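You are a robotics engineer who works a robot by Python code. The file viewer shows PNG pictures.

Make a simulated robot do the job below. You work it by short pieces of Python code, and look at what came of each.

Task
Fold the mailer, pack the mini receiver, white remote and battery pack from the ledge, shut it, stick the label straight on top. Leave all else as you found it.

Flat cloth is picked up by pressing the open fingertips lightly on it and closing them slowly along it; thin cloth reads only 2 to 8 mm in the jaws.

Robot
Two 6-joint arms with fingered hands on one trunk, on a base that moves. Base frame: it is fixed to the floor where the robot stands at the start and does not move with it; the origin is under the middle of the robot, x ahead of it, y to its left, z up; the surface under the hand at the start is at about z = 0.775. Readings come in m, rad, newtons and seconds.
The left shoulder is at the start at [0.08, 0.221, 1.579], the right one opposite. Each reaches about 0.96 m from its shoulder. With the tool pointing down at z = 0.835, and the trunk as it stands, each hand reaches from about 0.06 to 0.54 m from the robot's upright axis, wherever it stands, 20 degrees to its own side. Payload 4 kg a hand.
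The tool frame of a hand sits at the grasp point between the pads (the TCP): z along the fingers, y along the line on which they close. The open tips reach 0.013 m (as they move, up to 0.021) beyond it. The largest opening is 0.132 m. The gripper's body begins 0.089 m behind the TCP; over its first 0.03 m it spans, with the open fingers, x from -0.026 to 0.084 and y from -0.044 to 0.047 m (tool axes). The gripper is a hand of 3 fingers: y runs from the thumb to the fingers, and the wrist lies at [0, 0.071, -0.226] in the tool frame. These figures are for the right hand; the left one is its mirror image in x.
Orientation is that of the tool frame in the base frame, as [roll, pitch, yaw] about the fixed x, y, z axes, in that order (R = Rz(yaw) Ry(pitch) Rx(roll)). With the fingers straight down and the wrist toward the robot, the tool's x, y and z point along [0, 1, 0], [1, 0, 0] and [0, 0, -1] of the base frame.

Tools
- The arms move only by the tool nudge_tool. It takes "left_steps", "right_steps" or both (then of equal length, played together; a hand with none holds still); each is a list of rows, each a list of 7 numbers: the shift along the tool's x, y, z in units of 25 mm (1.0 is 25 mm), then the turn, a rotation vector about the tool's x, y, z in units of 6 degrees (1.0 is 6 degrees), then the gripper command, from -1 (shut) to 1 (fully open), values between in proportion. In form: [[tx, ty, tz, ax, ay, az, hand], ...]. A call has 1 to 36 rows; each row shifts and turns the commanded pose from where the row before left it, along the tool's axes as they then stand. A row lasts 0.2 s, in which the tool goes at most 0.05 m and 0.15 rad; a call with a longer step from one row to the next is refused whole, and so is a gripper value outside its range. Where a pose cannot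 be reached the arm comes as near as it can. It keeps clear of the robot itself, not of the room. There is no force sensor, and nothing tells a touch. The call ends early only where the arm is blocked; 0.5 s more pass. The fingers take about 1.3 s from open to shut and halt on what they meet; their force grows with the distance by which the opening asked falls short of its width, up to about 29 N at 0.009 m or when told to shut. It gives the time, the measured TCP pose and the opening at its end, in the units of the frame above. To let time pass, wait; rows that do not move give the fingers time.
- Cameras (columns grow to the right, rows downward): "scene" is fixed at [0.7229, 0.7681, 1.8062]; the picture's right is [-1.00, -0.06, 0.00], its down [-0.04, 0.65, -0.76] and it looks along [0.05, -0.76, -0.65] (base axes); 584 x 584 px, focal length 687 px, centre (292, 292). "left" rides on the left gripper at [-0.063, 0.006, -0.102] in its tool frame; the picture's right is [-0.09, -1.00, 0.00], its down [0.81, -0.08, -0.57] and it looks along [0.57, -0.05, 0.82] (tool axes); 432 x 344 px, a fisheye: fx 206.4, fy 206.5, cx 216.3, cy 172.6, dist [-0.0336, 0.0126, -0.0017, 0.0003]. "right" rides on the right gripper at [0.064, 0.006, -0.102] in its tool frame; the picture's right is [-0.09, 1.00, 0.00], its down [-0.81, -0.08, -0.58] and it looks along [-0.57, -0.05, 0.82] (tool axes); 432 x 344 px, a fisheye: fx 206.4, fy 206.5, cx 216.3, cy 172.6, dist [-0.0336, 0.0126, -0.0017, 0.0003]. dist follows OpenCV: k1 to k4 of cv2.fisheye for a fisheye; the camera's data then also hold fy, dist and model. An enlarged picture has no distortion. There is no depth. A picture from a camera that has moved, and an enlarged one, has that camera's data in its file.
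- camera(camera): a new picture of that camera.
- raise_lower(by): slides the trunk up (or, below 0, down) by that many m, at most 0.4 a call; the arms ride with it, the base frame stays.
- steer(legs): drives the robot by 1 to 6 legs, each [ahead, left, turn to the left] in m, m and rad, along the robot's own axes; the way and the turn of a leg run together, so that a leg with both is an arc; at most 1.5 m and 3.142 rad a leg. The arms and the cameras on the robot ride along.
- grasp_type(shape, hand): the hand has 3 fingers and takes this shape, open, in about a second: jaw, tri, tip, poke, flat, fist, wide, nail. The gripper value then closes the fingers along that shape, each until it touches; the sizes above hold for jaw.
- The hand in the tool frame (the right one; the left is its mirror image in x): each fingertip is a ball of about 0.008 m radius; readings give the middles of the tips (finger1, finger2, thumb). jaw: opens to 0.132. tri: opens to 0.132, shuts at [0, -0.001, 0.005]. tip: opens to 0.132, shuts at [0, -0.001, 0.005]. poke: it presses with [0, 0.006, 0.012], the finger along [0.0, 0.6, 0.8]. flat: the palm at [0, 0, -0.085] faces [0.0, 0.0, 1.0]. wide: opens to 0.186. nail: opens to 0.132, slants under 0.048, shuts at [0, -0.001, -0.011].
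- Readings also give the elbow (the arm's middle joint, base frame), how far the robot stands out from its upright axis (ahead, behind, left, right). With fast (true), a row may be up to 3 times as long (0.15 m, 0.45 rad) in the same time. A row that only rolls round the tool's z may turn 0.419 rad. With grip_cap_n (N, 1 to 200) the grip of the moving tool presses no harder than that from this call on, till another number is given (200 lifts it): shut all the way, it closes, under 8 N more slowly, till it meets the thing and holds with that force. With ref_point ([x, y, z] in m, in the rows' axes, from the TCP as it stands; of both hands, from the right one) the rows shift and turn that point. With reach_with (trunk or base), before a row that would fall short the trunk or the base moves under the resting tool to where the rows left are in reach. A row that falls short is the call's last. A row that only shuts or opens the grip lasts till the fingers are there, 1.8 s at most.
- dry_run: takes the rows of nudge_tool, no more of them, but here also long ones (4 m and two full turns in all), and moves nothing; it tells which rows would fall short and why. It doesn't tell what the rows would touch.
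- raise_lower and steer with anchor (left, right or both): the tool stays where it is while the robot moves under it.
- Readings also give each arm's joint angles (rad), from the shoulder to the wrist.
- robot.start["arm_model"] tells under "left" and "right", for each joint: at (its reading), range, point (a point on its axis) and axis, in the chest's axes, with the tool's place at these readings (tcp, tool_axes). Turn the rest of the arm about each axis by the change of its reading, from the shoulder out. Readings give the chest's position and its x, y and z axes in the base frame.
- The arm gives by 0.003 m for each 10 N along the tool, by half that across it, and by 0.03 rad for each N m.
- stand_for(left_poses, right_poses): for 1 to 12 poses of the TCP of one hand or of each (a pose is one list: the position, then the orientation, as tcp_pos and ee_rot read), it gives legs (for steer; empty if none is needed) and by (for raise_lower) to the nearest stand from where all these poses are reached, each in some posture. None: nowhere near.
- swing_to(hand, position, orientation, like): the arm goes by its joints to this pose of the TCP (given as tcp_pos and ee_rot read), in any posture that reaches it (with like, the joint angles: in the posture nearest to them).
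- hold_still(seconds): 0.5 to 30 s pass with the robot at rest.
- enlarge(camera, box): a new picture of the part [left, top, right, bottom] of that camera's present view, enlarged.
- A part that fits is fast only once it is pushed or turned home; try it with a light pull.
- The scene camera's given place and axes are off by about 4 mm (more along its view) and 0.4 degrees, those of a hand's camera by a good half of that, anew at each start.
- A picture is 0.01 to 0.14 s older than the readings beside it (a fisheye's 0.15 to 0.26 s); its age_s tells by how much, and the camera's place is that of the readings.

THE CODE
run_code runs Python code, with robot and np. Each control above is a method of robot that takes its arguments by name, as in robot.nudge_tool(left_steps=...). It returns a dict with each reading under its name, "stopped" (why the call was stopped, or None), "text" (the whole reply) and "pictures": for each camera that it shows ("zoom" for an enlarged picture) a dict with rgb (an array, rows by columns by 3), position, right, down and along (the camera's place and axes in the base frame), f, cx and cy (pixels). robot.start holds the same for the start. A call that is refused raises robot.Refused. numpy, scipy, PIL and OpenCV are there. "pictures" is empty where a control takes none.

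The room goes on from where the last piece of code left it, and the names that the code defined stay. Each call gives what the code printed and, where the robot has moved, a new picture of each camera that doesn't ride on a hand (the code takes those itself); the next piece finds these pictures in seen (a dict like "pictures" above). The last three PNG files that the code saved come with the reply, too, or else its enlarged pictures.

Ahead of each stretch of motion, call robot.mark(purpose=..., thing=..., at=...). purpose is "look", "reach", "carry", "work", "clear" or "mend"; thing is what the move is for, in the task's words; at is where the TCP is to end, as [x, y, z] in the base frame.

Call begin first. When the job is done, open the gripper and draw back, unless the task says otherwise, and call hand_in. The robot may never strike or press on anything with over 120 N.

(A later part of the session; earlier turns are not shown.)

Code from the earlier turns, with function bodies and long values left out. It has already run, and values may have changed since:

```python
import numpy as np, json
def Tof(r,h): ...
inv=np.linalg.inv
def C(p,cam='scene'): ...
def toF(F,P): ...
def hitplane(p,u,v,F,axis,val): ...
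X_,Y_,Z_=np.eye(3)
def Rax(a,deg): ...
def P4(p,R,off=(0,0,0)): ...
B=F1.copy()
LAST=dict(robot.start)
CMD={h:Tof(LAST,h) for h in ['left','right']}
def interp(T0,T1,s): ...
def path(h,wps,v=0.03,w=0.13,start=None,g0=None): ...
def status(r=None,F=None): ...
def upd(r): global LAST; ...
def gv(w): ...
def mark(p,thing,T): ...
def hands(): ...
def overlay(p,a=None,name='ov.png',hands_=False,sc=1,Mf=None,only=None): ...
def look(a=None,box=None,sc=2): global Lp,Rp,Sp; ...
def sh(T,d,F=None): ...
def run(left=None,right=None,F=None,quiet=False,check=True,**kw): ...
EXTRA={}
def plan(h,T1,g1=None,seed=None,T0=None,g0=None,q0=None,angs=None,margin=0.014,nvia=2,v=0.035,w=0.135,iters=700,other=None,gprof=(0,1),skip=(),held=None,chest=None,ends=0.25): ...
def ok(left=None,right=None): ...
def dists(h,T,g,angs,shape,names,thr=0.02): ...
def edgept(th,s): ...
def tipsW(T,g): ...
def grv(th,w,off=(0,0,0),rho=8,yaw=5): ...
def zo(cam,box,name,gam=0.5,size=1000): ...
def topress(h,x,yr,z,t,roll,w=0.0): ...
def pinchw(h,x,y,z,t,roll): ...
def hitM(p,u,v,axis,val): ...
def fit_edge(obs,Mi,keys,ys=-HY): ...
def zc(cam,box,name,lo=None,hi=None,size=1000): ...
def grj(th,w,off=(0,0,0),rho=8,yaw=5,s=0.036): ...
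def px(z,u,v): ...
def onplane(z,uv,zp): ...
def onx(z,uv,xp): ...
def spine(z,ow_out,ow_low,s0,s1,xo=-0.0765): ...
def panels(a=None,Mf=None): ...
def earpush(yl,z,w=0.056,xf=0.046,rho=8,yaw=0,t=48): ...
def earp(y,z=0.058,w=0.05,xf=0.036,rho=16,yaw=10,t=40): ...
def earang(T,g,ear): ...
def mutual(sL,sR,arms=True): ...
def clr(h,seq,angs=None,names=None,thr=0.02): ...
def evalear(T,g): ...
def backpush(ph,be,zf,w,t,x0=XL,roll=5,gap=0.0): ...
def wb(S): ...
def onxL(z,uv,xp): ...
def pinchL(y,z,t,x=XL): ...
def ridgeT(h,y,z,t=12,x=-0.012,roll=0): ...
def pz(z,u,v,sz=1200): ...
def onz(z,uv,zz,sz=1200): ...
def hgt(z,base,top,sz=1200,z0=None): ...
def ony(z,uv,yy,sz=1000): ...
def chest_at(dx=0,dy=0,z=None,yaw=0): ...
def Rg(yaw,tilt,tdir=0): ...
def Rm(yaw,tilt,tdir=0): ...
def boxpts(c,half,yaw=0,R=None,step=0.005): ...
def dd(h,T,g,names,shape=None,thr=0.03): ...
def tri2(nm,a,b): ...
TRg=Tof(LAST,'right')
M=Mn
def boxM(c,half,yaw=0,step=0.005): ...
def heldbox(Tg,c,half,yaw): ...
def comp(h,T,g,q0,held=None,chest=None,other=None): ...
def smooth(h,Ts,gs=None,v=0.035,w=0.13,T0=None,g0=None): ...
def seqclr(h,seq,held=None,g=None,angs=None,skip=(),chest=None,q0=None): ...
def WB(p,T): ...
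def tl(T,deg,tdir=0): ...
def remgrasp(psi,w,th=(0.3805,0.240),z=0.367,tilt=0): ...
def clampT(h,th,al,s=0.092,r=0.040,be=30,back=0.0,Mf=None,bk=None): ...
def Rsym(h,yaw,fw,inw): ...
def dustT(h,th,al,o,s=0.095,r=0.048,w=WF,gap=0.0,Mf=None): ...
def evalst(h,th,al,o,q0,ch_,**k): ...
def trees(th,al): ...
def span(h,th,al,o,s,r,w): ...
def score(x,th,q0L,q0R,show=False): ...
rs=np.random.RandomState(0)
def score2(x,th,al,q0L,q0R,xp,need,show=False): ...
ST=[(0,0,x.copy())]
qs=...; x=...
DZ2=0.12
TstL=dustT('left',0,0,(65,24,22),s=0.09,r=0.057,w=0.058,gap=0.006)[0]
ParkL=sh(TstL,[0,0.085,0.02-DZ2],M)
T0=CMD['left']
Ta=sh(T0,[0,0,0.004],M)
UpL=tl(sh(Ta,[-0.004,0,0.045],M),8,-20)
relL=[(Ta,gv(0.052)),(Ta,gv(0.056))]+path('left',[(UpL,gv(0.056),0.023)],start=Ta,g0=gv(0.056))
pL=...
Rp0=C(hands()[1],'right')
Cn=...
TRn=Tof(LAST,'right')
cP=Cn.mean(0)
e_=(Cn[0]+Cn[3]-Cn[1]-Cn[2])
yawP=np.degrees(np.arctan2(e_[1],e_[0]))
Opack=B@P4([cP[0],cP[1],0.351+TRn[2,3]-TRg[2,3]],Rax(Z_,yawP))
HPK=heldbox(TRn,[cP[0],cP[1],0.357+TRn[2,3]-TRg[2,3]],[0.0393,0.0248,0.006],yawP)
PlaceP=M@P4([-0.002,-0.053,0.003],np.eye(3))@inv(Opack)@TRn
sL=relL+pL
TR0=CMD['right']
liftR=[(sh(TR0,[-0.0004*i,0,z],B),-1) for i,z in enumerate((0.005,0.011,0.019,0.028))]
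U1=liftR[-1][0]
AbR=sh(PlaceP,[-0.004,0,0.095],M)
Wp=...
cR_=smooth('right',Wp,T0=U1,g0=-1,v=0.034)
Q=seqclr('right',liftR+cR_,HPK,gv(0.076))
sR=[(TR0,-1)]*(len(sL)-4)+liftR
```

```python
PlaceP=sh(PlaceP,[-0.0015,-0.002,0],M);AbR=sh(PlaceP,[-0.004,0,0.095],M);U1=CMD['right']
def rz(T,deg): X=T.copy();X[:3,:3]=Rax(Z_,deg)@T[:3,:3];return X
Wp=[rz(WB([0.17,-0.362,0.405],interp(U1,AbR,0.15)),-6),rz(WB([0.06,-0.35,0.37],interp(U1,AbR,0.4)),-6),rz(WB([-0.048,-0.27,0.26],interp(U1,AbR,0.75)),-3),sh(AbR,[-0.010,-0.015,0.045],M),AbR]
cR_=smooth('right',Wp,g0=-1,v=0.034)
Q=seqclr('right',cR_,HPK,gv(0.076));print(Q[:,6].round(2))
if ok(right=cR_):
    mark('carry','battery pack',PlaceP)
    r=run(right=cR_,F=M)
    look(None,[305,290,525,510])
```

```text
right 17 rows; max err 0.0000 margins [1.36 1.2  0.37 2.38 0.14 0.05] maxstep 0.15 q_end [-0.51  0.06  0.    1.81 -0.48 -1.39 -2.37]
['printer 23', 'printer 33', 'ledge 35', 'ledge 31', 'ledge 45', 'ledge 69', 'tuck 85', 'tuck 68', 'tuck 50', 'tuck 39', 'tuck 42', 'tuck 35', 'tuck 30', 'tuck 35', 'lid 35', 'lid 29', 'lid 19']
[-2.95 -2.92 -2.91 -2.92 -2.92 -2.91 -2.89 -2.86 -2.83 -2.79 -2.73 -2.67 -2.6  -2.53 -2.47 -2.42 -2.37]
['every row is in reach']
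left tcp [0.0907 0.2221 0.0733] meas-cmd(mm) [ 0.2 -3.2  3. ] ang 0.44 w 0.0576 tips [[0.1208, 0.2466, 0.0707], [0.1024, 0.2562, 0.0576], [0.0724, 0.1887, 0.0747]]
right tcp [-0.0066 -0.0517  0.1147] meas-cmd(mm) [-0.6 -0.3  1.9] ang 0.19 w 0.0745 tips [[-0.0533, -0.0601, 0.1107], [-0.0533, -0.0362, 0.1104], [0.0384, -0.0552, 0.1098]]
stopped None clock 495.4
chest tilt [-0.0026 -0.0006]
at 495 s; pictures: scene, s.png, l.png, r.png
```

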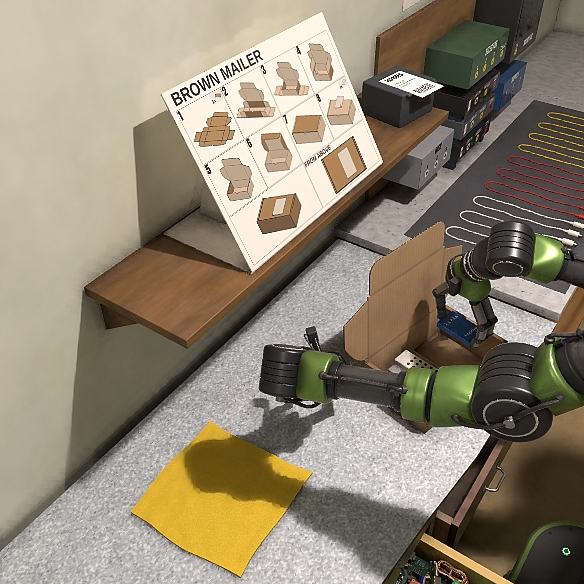

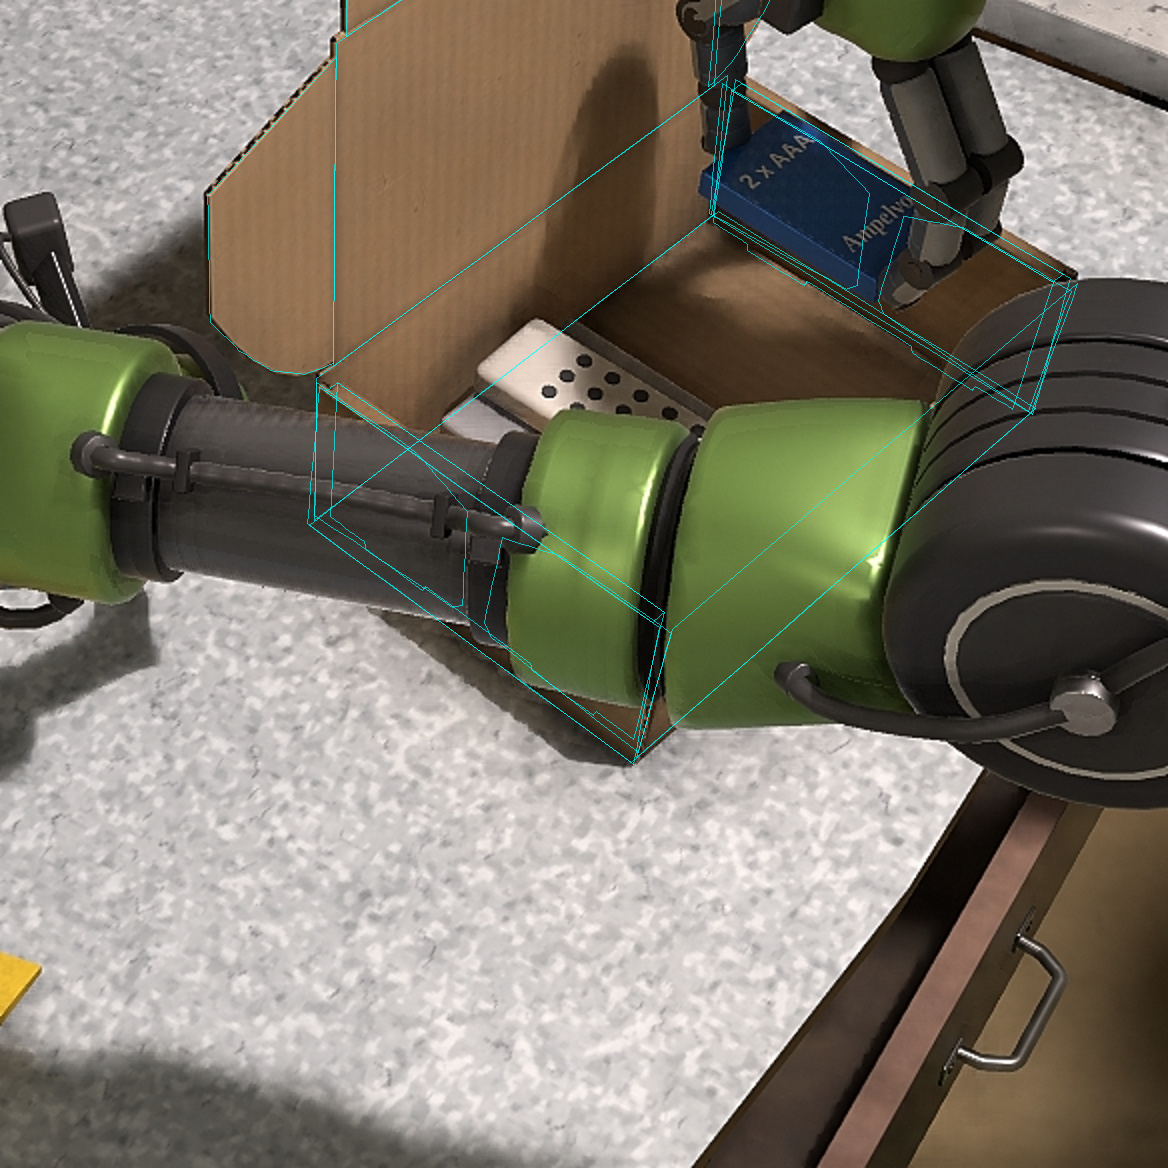

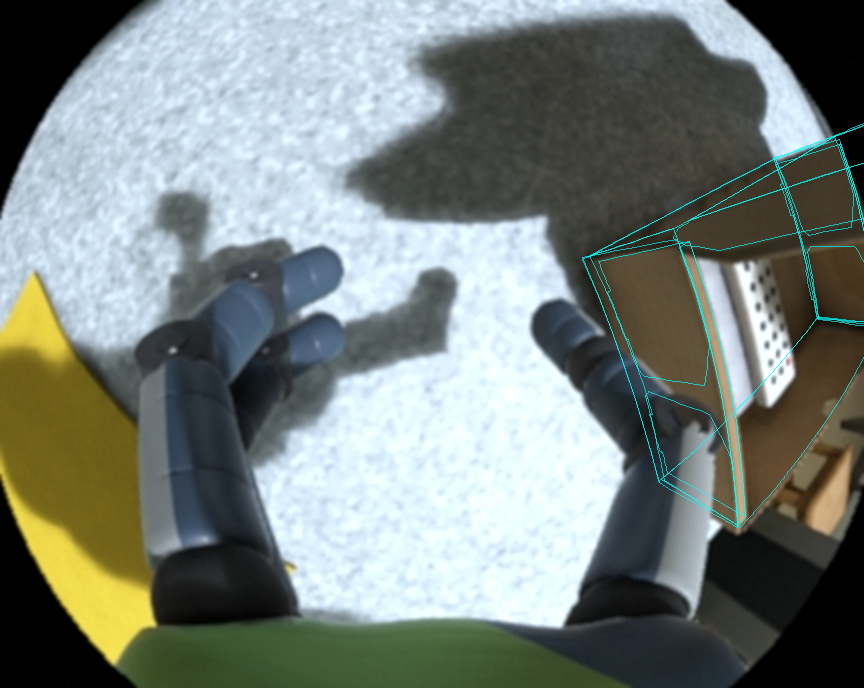

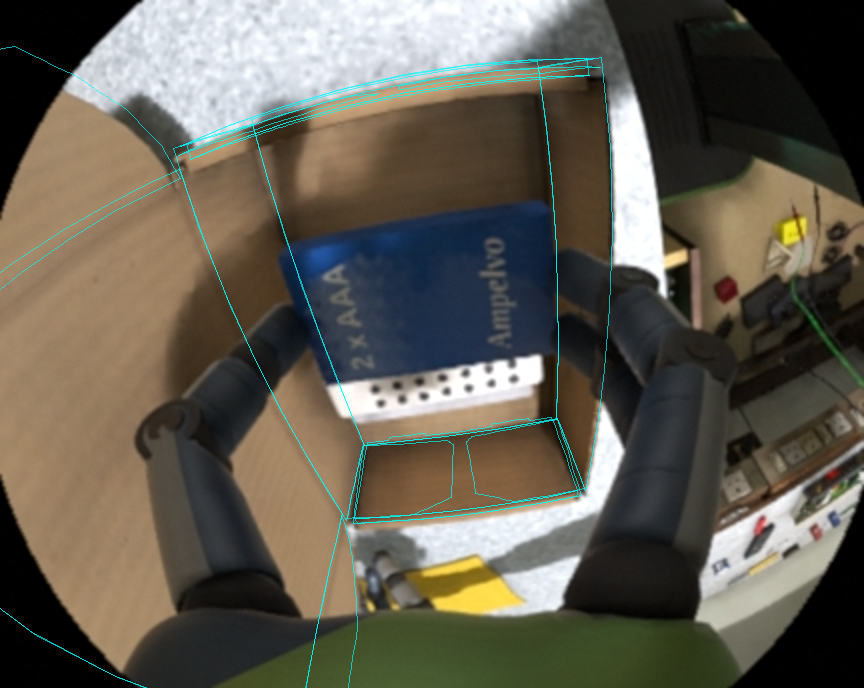

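```python
Tp=sh(PlaceP,[0.0005,0.002,-0.002],M)
sR=path('right',[(sh(Tp,[-0.001,0,0.02],M),-1,0.027),(sh(Tp,[0,0,0.005],M),-1,0.015),(Tp,-1,0.005)])
r=run(right=sR,F=M)
look(None,[305,290,525,510])
```

```text
left tcp [0.0904 0.2219 0.0735] meas-cmd(mm) [-0.1 -3.4  3.2] ang 0.44 w 0.0576 tips [[0.1205, 0.2464, 0.0709], [0.1022, 0.2561, 0.0578], [0.0722, 0.1886, 0.0749]]
right tcp [-0.0007 -0.0503  0.0198] meas-cmd(mm) [ 0.8 -0.9  4. ] ang 0.36 w 0.0744 tips [[-0.0474, -0.0587, 0.0158], [-0.0474, -0.0348, 0.0154], [0.0443, -0.0537, 0.0149]]
stopped None clock 497.0
chest tilt [-0.0022 -0.0006]
at 497 s; pictures: scene, s.png, l.png, r.png
```

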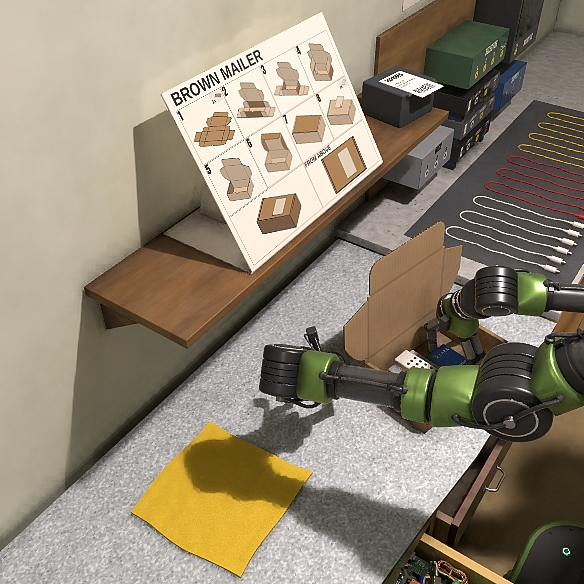

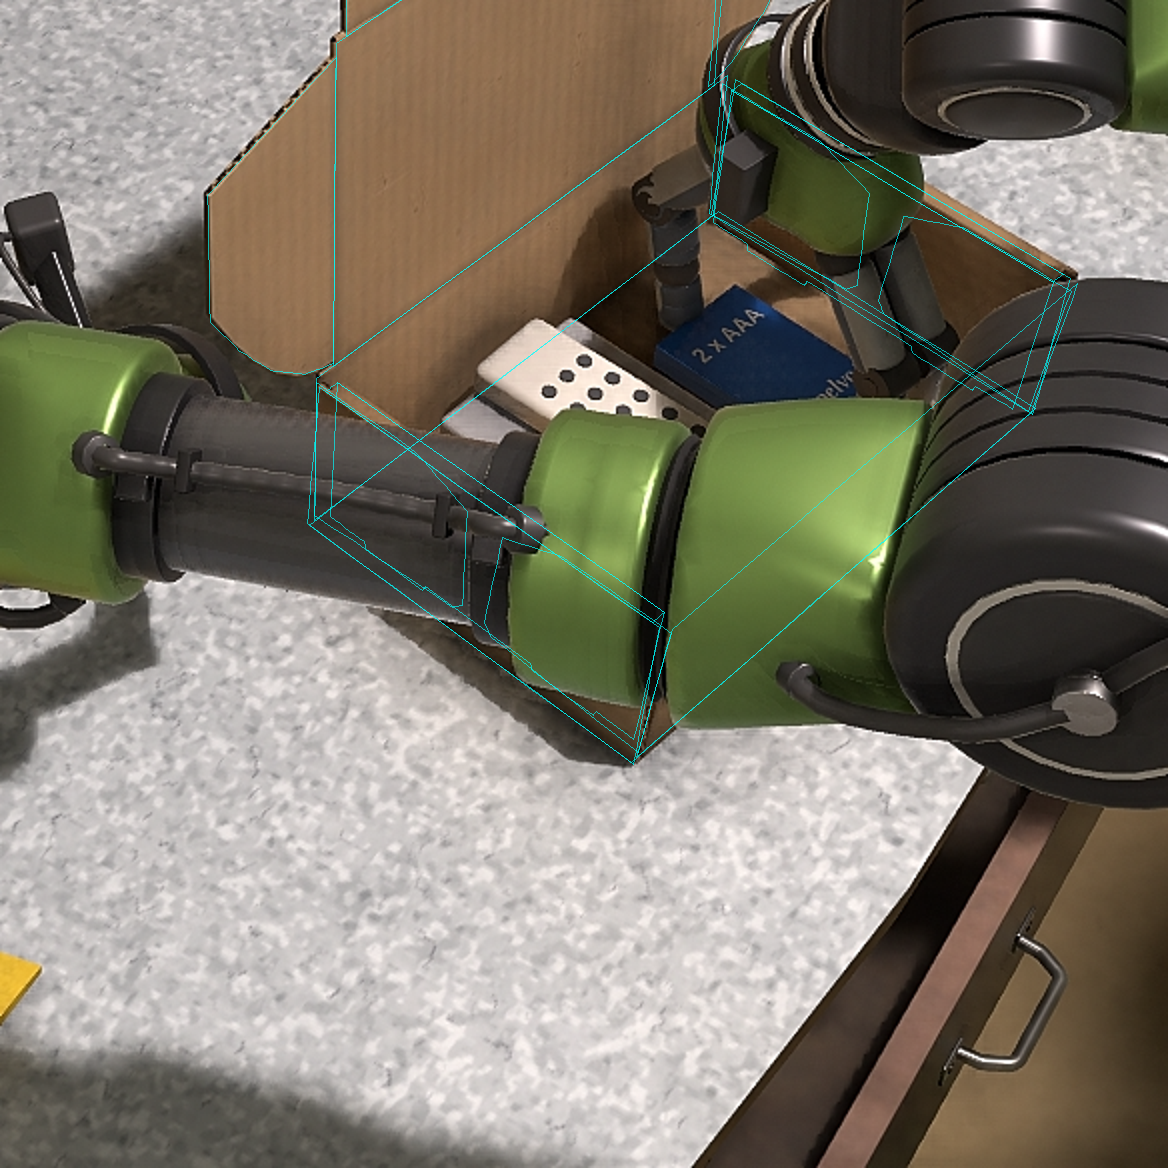

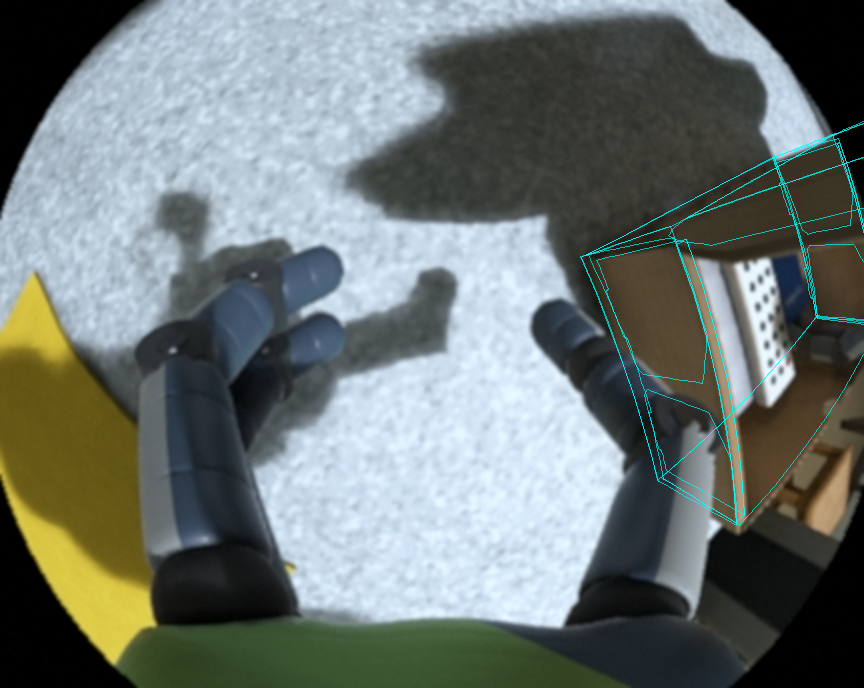

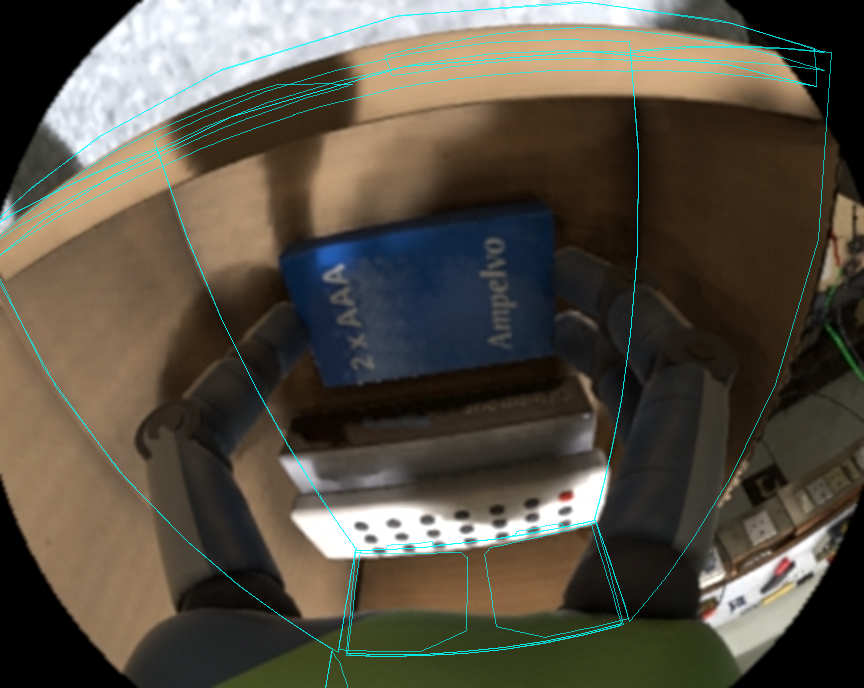

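```python
EXTRA['pakM']=boxM([-0.001,-0.052,0.009],[0.0393,0.0248,0.006])
TLm=Tof(LAST,'left');TRm=Tof(LAST,'right')
cl=clr('left',[(sh(TLm,[0,0,z],M),gv(0.058)) for z in np.linspace(0,0.12,7)],thr=0.03);cr=clr('right',[(sh(TRm,[0,0,z],M),gv(0.086)) for z in np.linspace(0.01,0.12,7)],thr=0.03)
print(cl,cr)
if min(c[1] for c in cl)>=4:
    Ta=sh(CMD['right'],[0,0,0.002],M)
    mark('clear','battery pack',sh(Ta,[0,0,0.12],M))
    r=run(right=[(Ta,gv(0.086))]*2,F=M)
    r=upd(robot.raise_lower(by=DZ2))
    for h in CMD: CMD[h]=sh(CMD[h],[0,0,DZ2],B)
    status(F=M);print(LAST['chest position'])
    look(None,[305,200,525,450])
```

```text
[('', 99), ('t2-dustL', 24), ('nail-dustL', 16), ('nail-dustL', 10), ('nail-dustL', 10), ('nail-dustL', 12), ('nail-dustL', 13)] [('t1-back', 7), ('t1-lid', 8), ('t1-lid', 10), ('t1-lid', 11), ('t1-lid', 13), ('t1-lid', 14), ('t1-lid', 16)]
left tcp [0.0907 0.222  0.0734] meas-cmd(mm) [ 0.2 -3.3  3.1] ang 0.44 w 0.0576 tips [[0.1207, 0.2465, 0.0708], [0.1024, 0.2561, 0.0577], [0.0724, 0.1887, 0.0748]]
right tcp [-0.001  -0.0507  0.0203] meas-cmd(mm) [ 0.5 -1.3  2.5] ang 0.36 w 0.0852 tips [[-0.0533, -0.0581, 0.0164], [-0.0521, -0.0344, 0.0155], [0.0511, -0.0541, 0.0163]]
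stopped None clock 498.0
chest tilt [-0.0025 -0.0006]
left tcp [0.0895 0.2228 0.1933] meas-cmd(mm) [-1.  -2.5  3. ] ang 0.44 w 0.0576 tips [[0.1196, 0.2473, 0.1907], [0.1012, 0.257, 0.1776], [0.0712, 0.1895, 0.1947]]
right tcp [-0.001  -0.0518  0.1386] meas-cmd(mm) [ 0.4 -2.4  0.8] ang 0.36 w 0.0853 tips [[-0.0534, -0.0592, 0.1347], [-0.0512, -0.0355, 0.1346], [0.051, -0.0552, 0.1346]]
stopped None clock 499.9
[0.0748, 0.063, 1.5388]
at 500 s; pictures: scene, s.png, l.png, r.png
```

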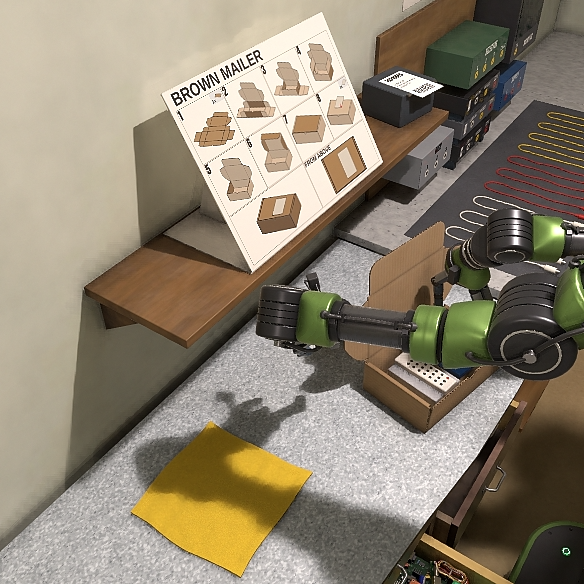

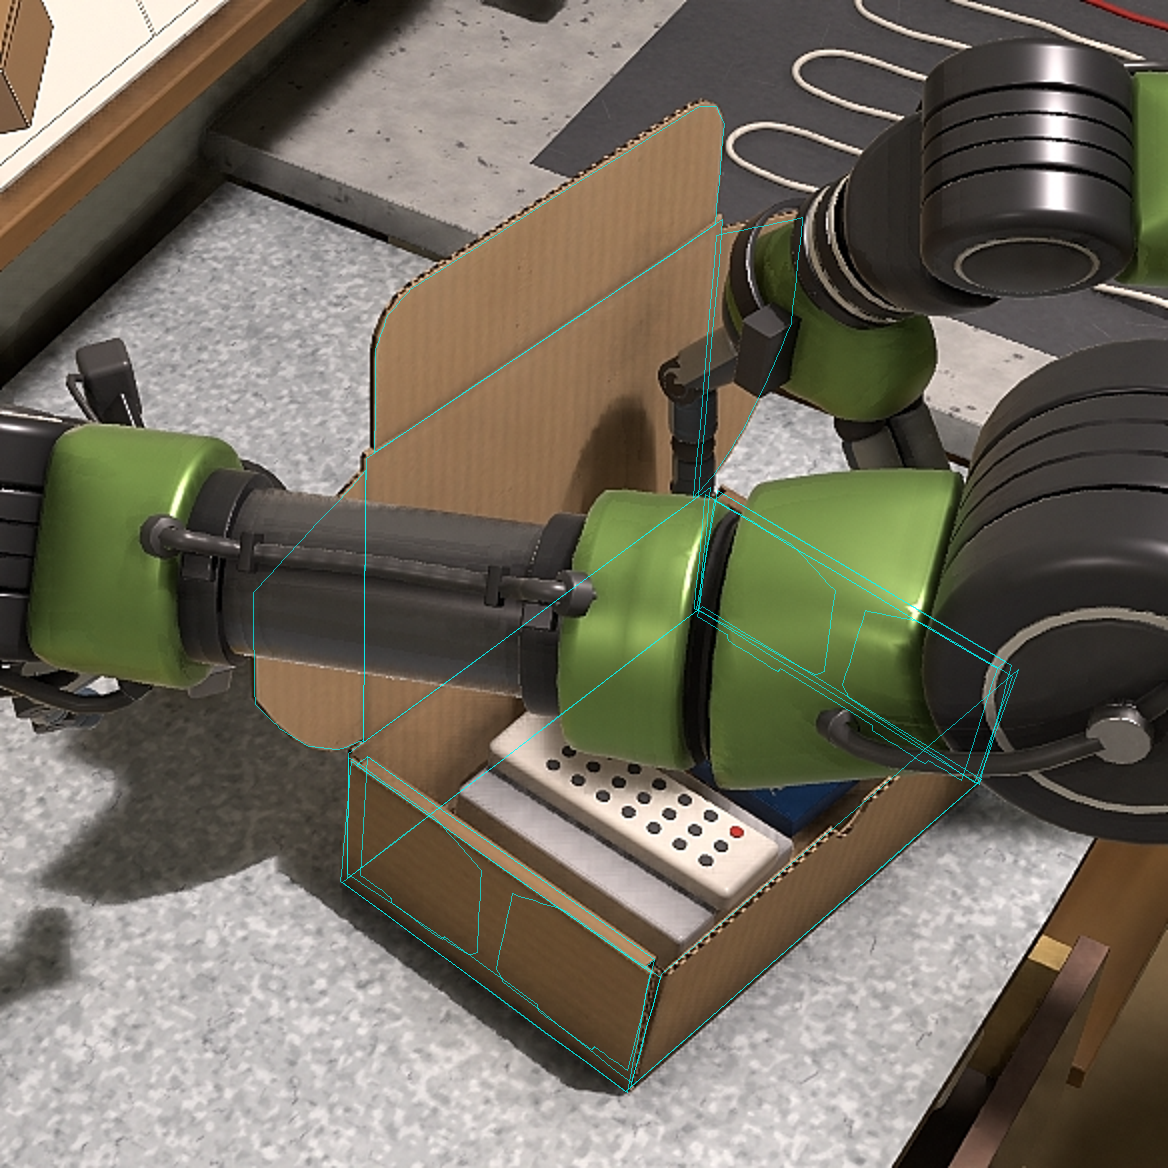

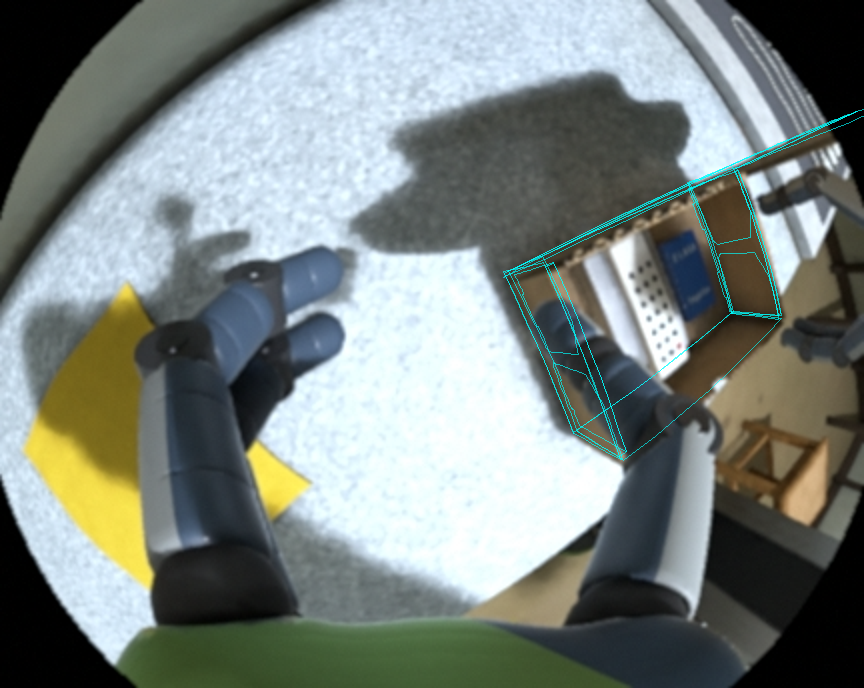

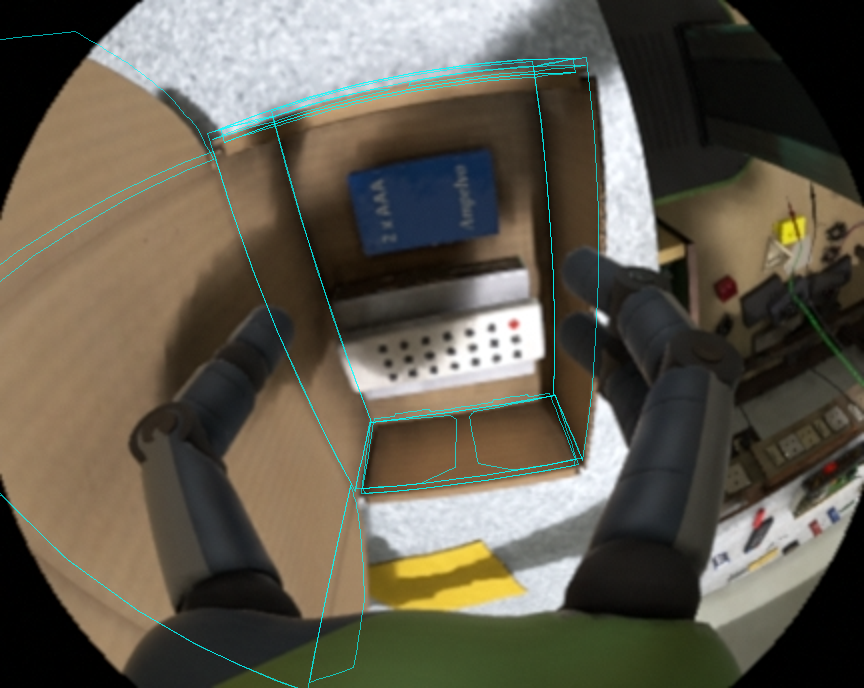

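```python
TstR=dustT('right',0,0,(65,24,22),s=0.09,r=0.057,w=0.058,gap=0.006)[0]
ParkR=sh(TstR,[0,-0.085,0.02],M)
pR=plan('right',ParkR,gv(0.058),seed=np.array([0,0.3,0,1.2,-0.1,-1.4,-1.0]),margin=0.02,v=0.04,w=0.145,iters=600,gprof=(0,0.4))
print(len(pR),[toF(M,T[:3,3]).round(2).tolist() for T,g in pR[::2]])
```

```text
plan right len 0.225 viol 0.0000 lim 0.000 mind [16, 16, 18, 19, 22, 26, 31, 37, 45, 51, 56, 53, 45, 38, 31, 25, 20, 20, 23, 24, 27, 33, 40, 36, 29, 21]
30 [[-0.0, -0.06, 0.14], [0.0, -0.08, 0.14], [0.01, -0.1, 0.14], [0.01, -0.11, 0.15], [0.01, -0.12, 0.15], [0.02, -0.13, 0.16], [0.02, -0.14, 0.17], [0.02, -0.15, 0.18], [0.03, -0.17, 0.19], [0.03, -0.18, 0.2], [0.04, -0.19, 0.2], [0.05, -0.2, 0.2], [0.07, -0.21, 0.2], [0.08, -0.21, 0.19], [0.09, -0.22, 0.19]]
at 500 s; pictures: none, as the robot has not moved
```

```python
Q=seqclr('right',pR);print(Q[::3].round(2))
if ok(right=pR):
    mark('reach','right side flap of the mailer lid',TstR)
    r=run(right=pR,F=M)
    r=upd(robot.hold_still(seconds=0.5))
    look(None,[305,200,525,450])
```

```text
right 30 rows; max err 0.0000 margins [1.38 1.04 0.73 1.89 0.24 0.88] maxstep 0.11 q_end [ 0.35  0.11  0.    1.5   0.97 -1.75  0.82]
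['lid 16', 'lid 17', 'lid 19', 'dustR 23', 'dustR 27', 'dustR 33', 'dustR 39', 'dustR 47', 'dustR 51', 'dustR 55', 'lid 55', 'lid 49', 'dustR 43', 'dustR 38', 'dustR 33', 'dustR 28', 'dustR 23', 'dustR 20', 'dustR 20', 'dustR 21', 'dustR 23', 'dustR 24', 'dustR 26', 'dustR 31', 'dustR 37', 'dustR 40', 'dustR 33', 'dustR 27', 'dustR 20', 'dustR 13']
[[-0.48  0.06  0.    1.54 -0.54 -1.2  -2.13]
 [-0.41  0.04  0.    1.58 -0.57 -1.35 -1.8 ]
 [-0.33  0.01  0.    1.63 -0.51 -1.47 -1.5 ]
 [-0.23 -0.03  0.    1.7  -0.38 -1.56 -1.22]
 [-0.12 -0.07  0.    1.77 -0.2  -1.64 -0.95]
 [-0.02 -0.1   0.    1.82 -0.   -1.7  -0.66]
 [ 0.08 -0.11  0.    1.84  0.21 -1.74 -0.37]
 [ 0.17 -0.09  0.    1.8   0.43 -1.77 -0.05]
 [ 0.25 -0.03  0.    1.72  0.64 -1.77  0.27]
 [ 0.31  0.05  0.    1.59  0.84 -1.76  0.6 ]]
['every row is in reach']
left tcp [0.0909 0.2223 0.193 ] meas-cmd(mm) [ 0.4 -2.9  2.7] ang 0.44 w 0.0576 tips [[0.121, 0.2469, 0.1904], [0.1026, 0.2565, 0.1773], [0.0726, 0.189, 0.1944]]
right tcp [ 0.0921 -0.2236  0.1927] meas-cmd(mm) [ 1.6 -1.9  2.4] ang 0.09 w 0.0582 tips [[0.1232, -0.2483, 0.19], [0.105, -0.2577, 0.1768], [0.0735, -0.1899, 0.1956]]
stopped None clock 506.7
chest tilt [-0.0026 -0.0001]
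at 507 s; pictures: scene, s.png, l.png, r.png
```

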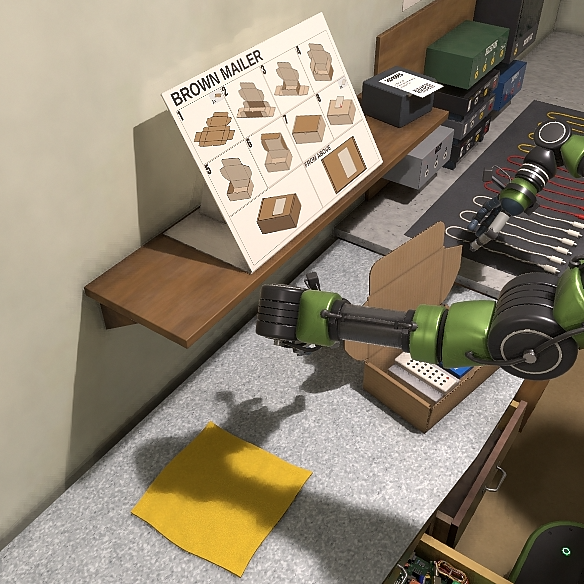

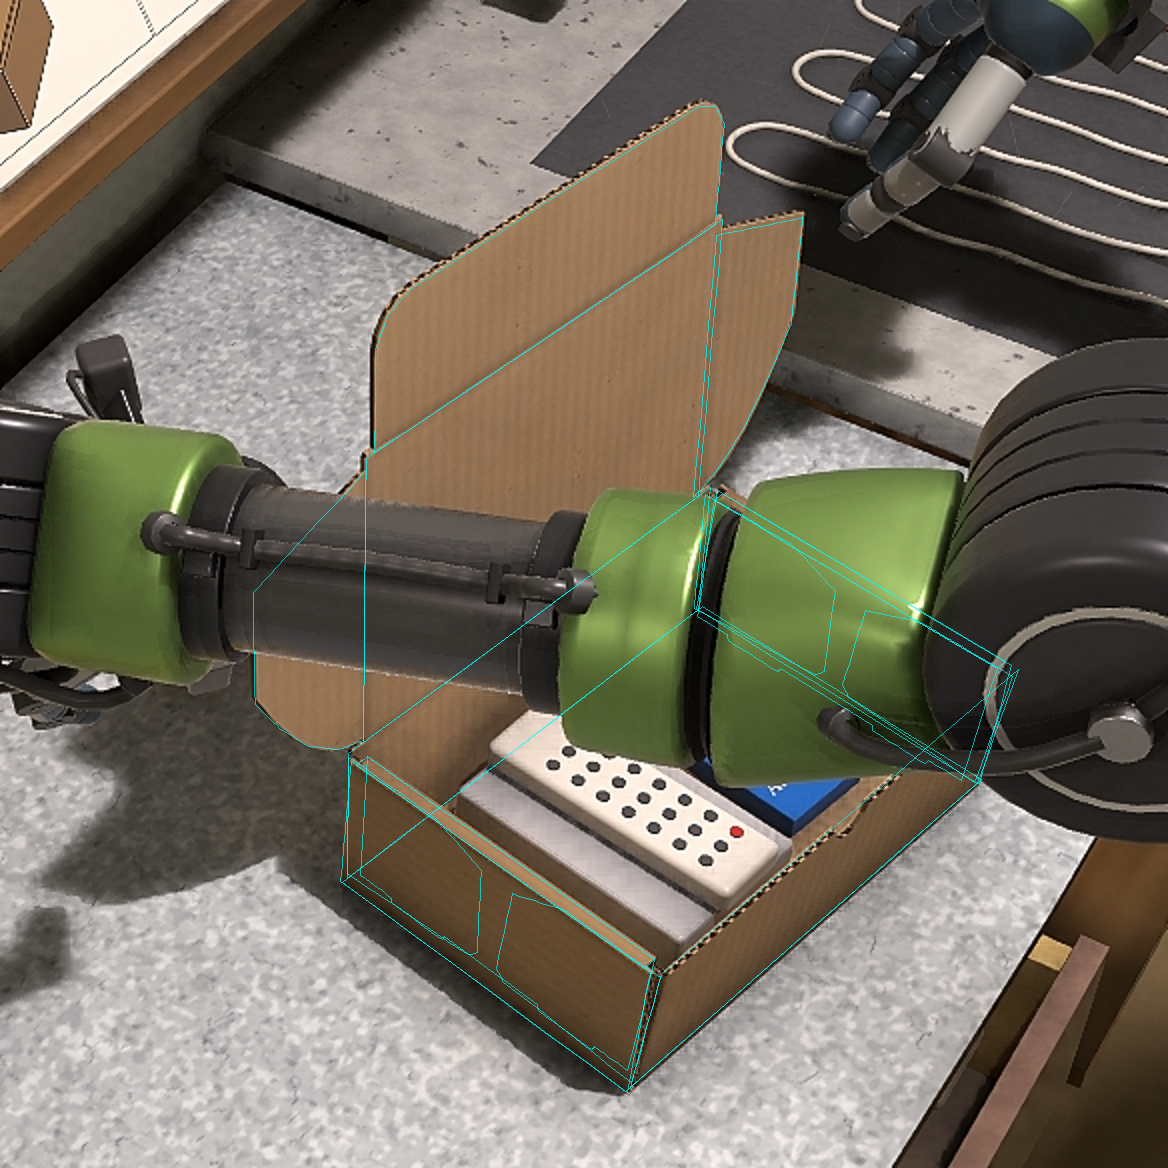

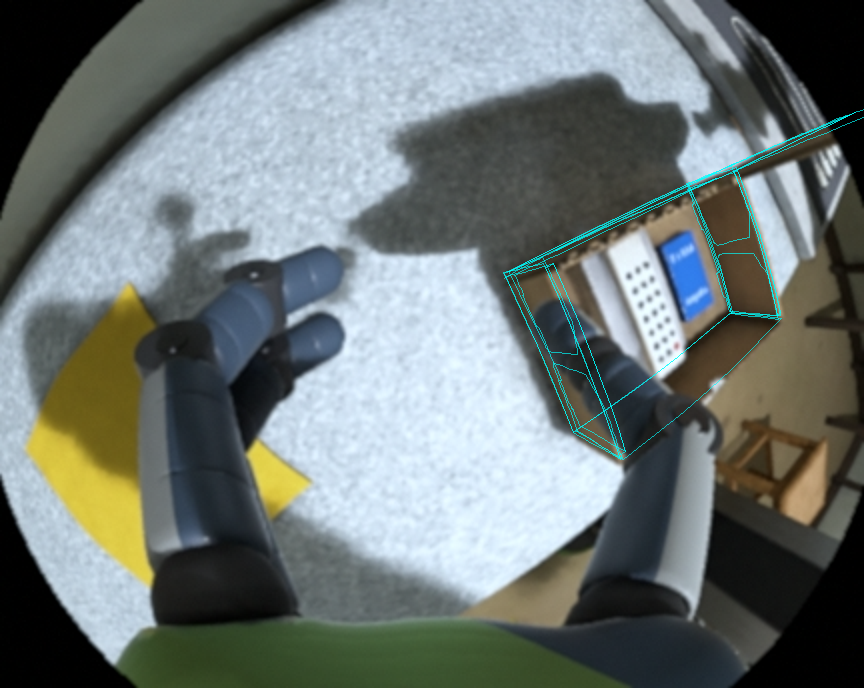

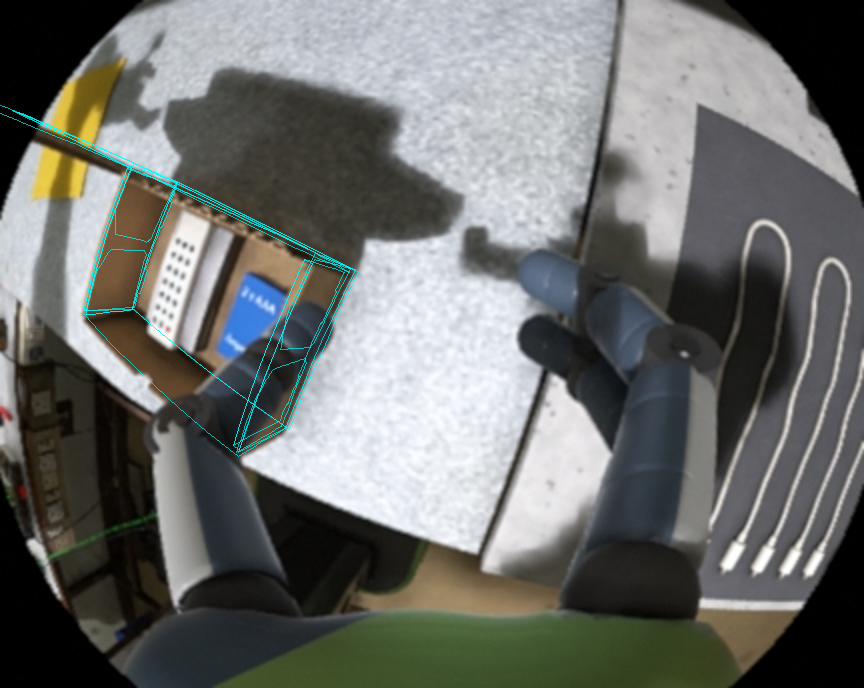

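```python
zl=zo('left',[240,50,420,240],'a.png',0.7,1000)
zr=zo('right',[10,50,190,240],'b.png',0.7,1000)
overlay(zl,None,'a.png',sc=3);overlay(zr,None,'b.png',sc=3);print(zl['rgb'].shape)
zs=zo('scene',[335,210,475,370],'c.png',0.9,1000)
```

```text
(432, 432, 3)
at 507 s; pictures: a.png, b.png, c.png
```

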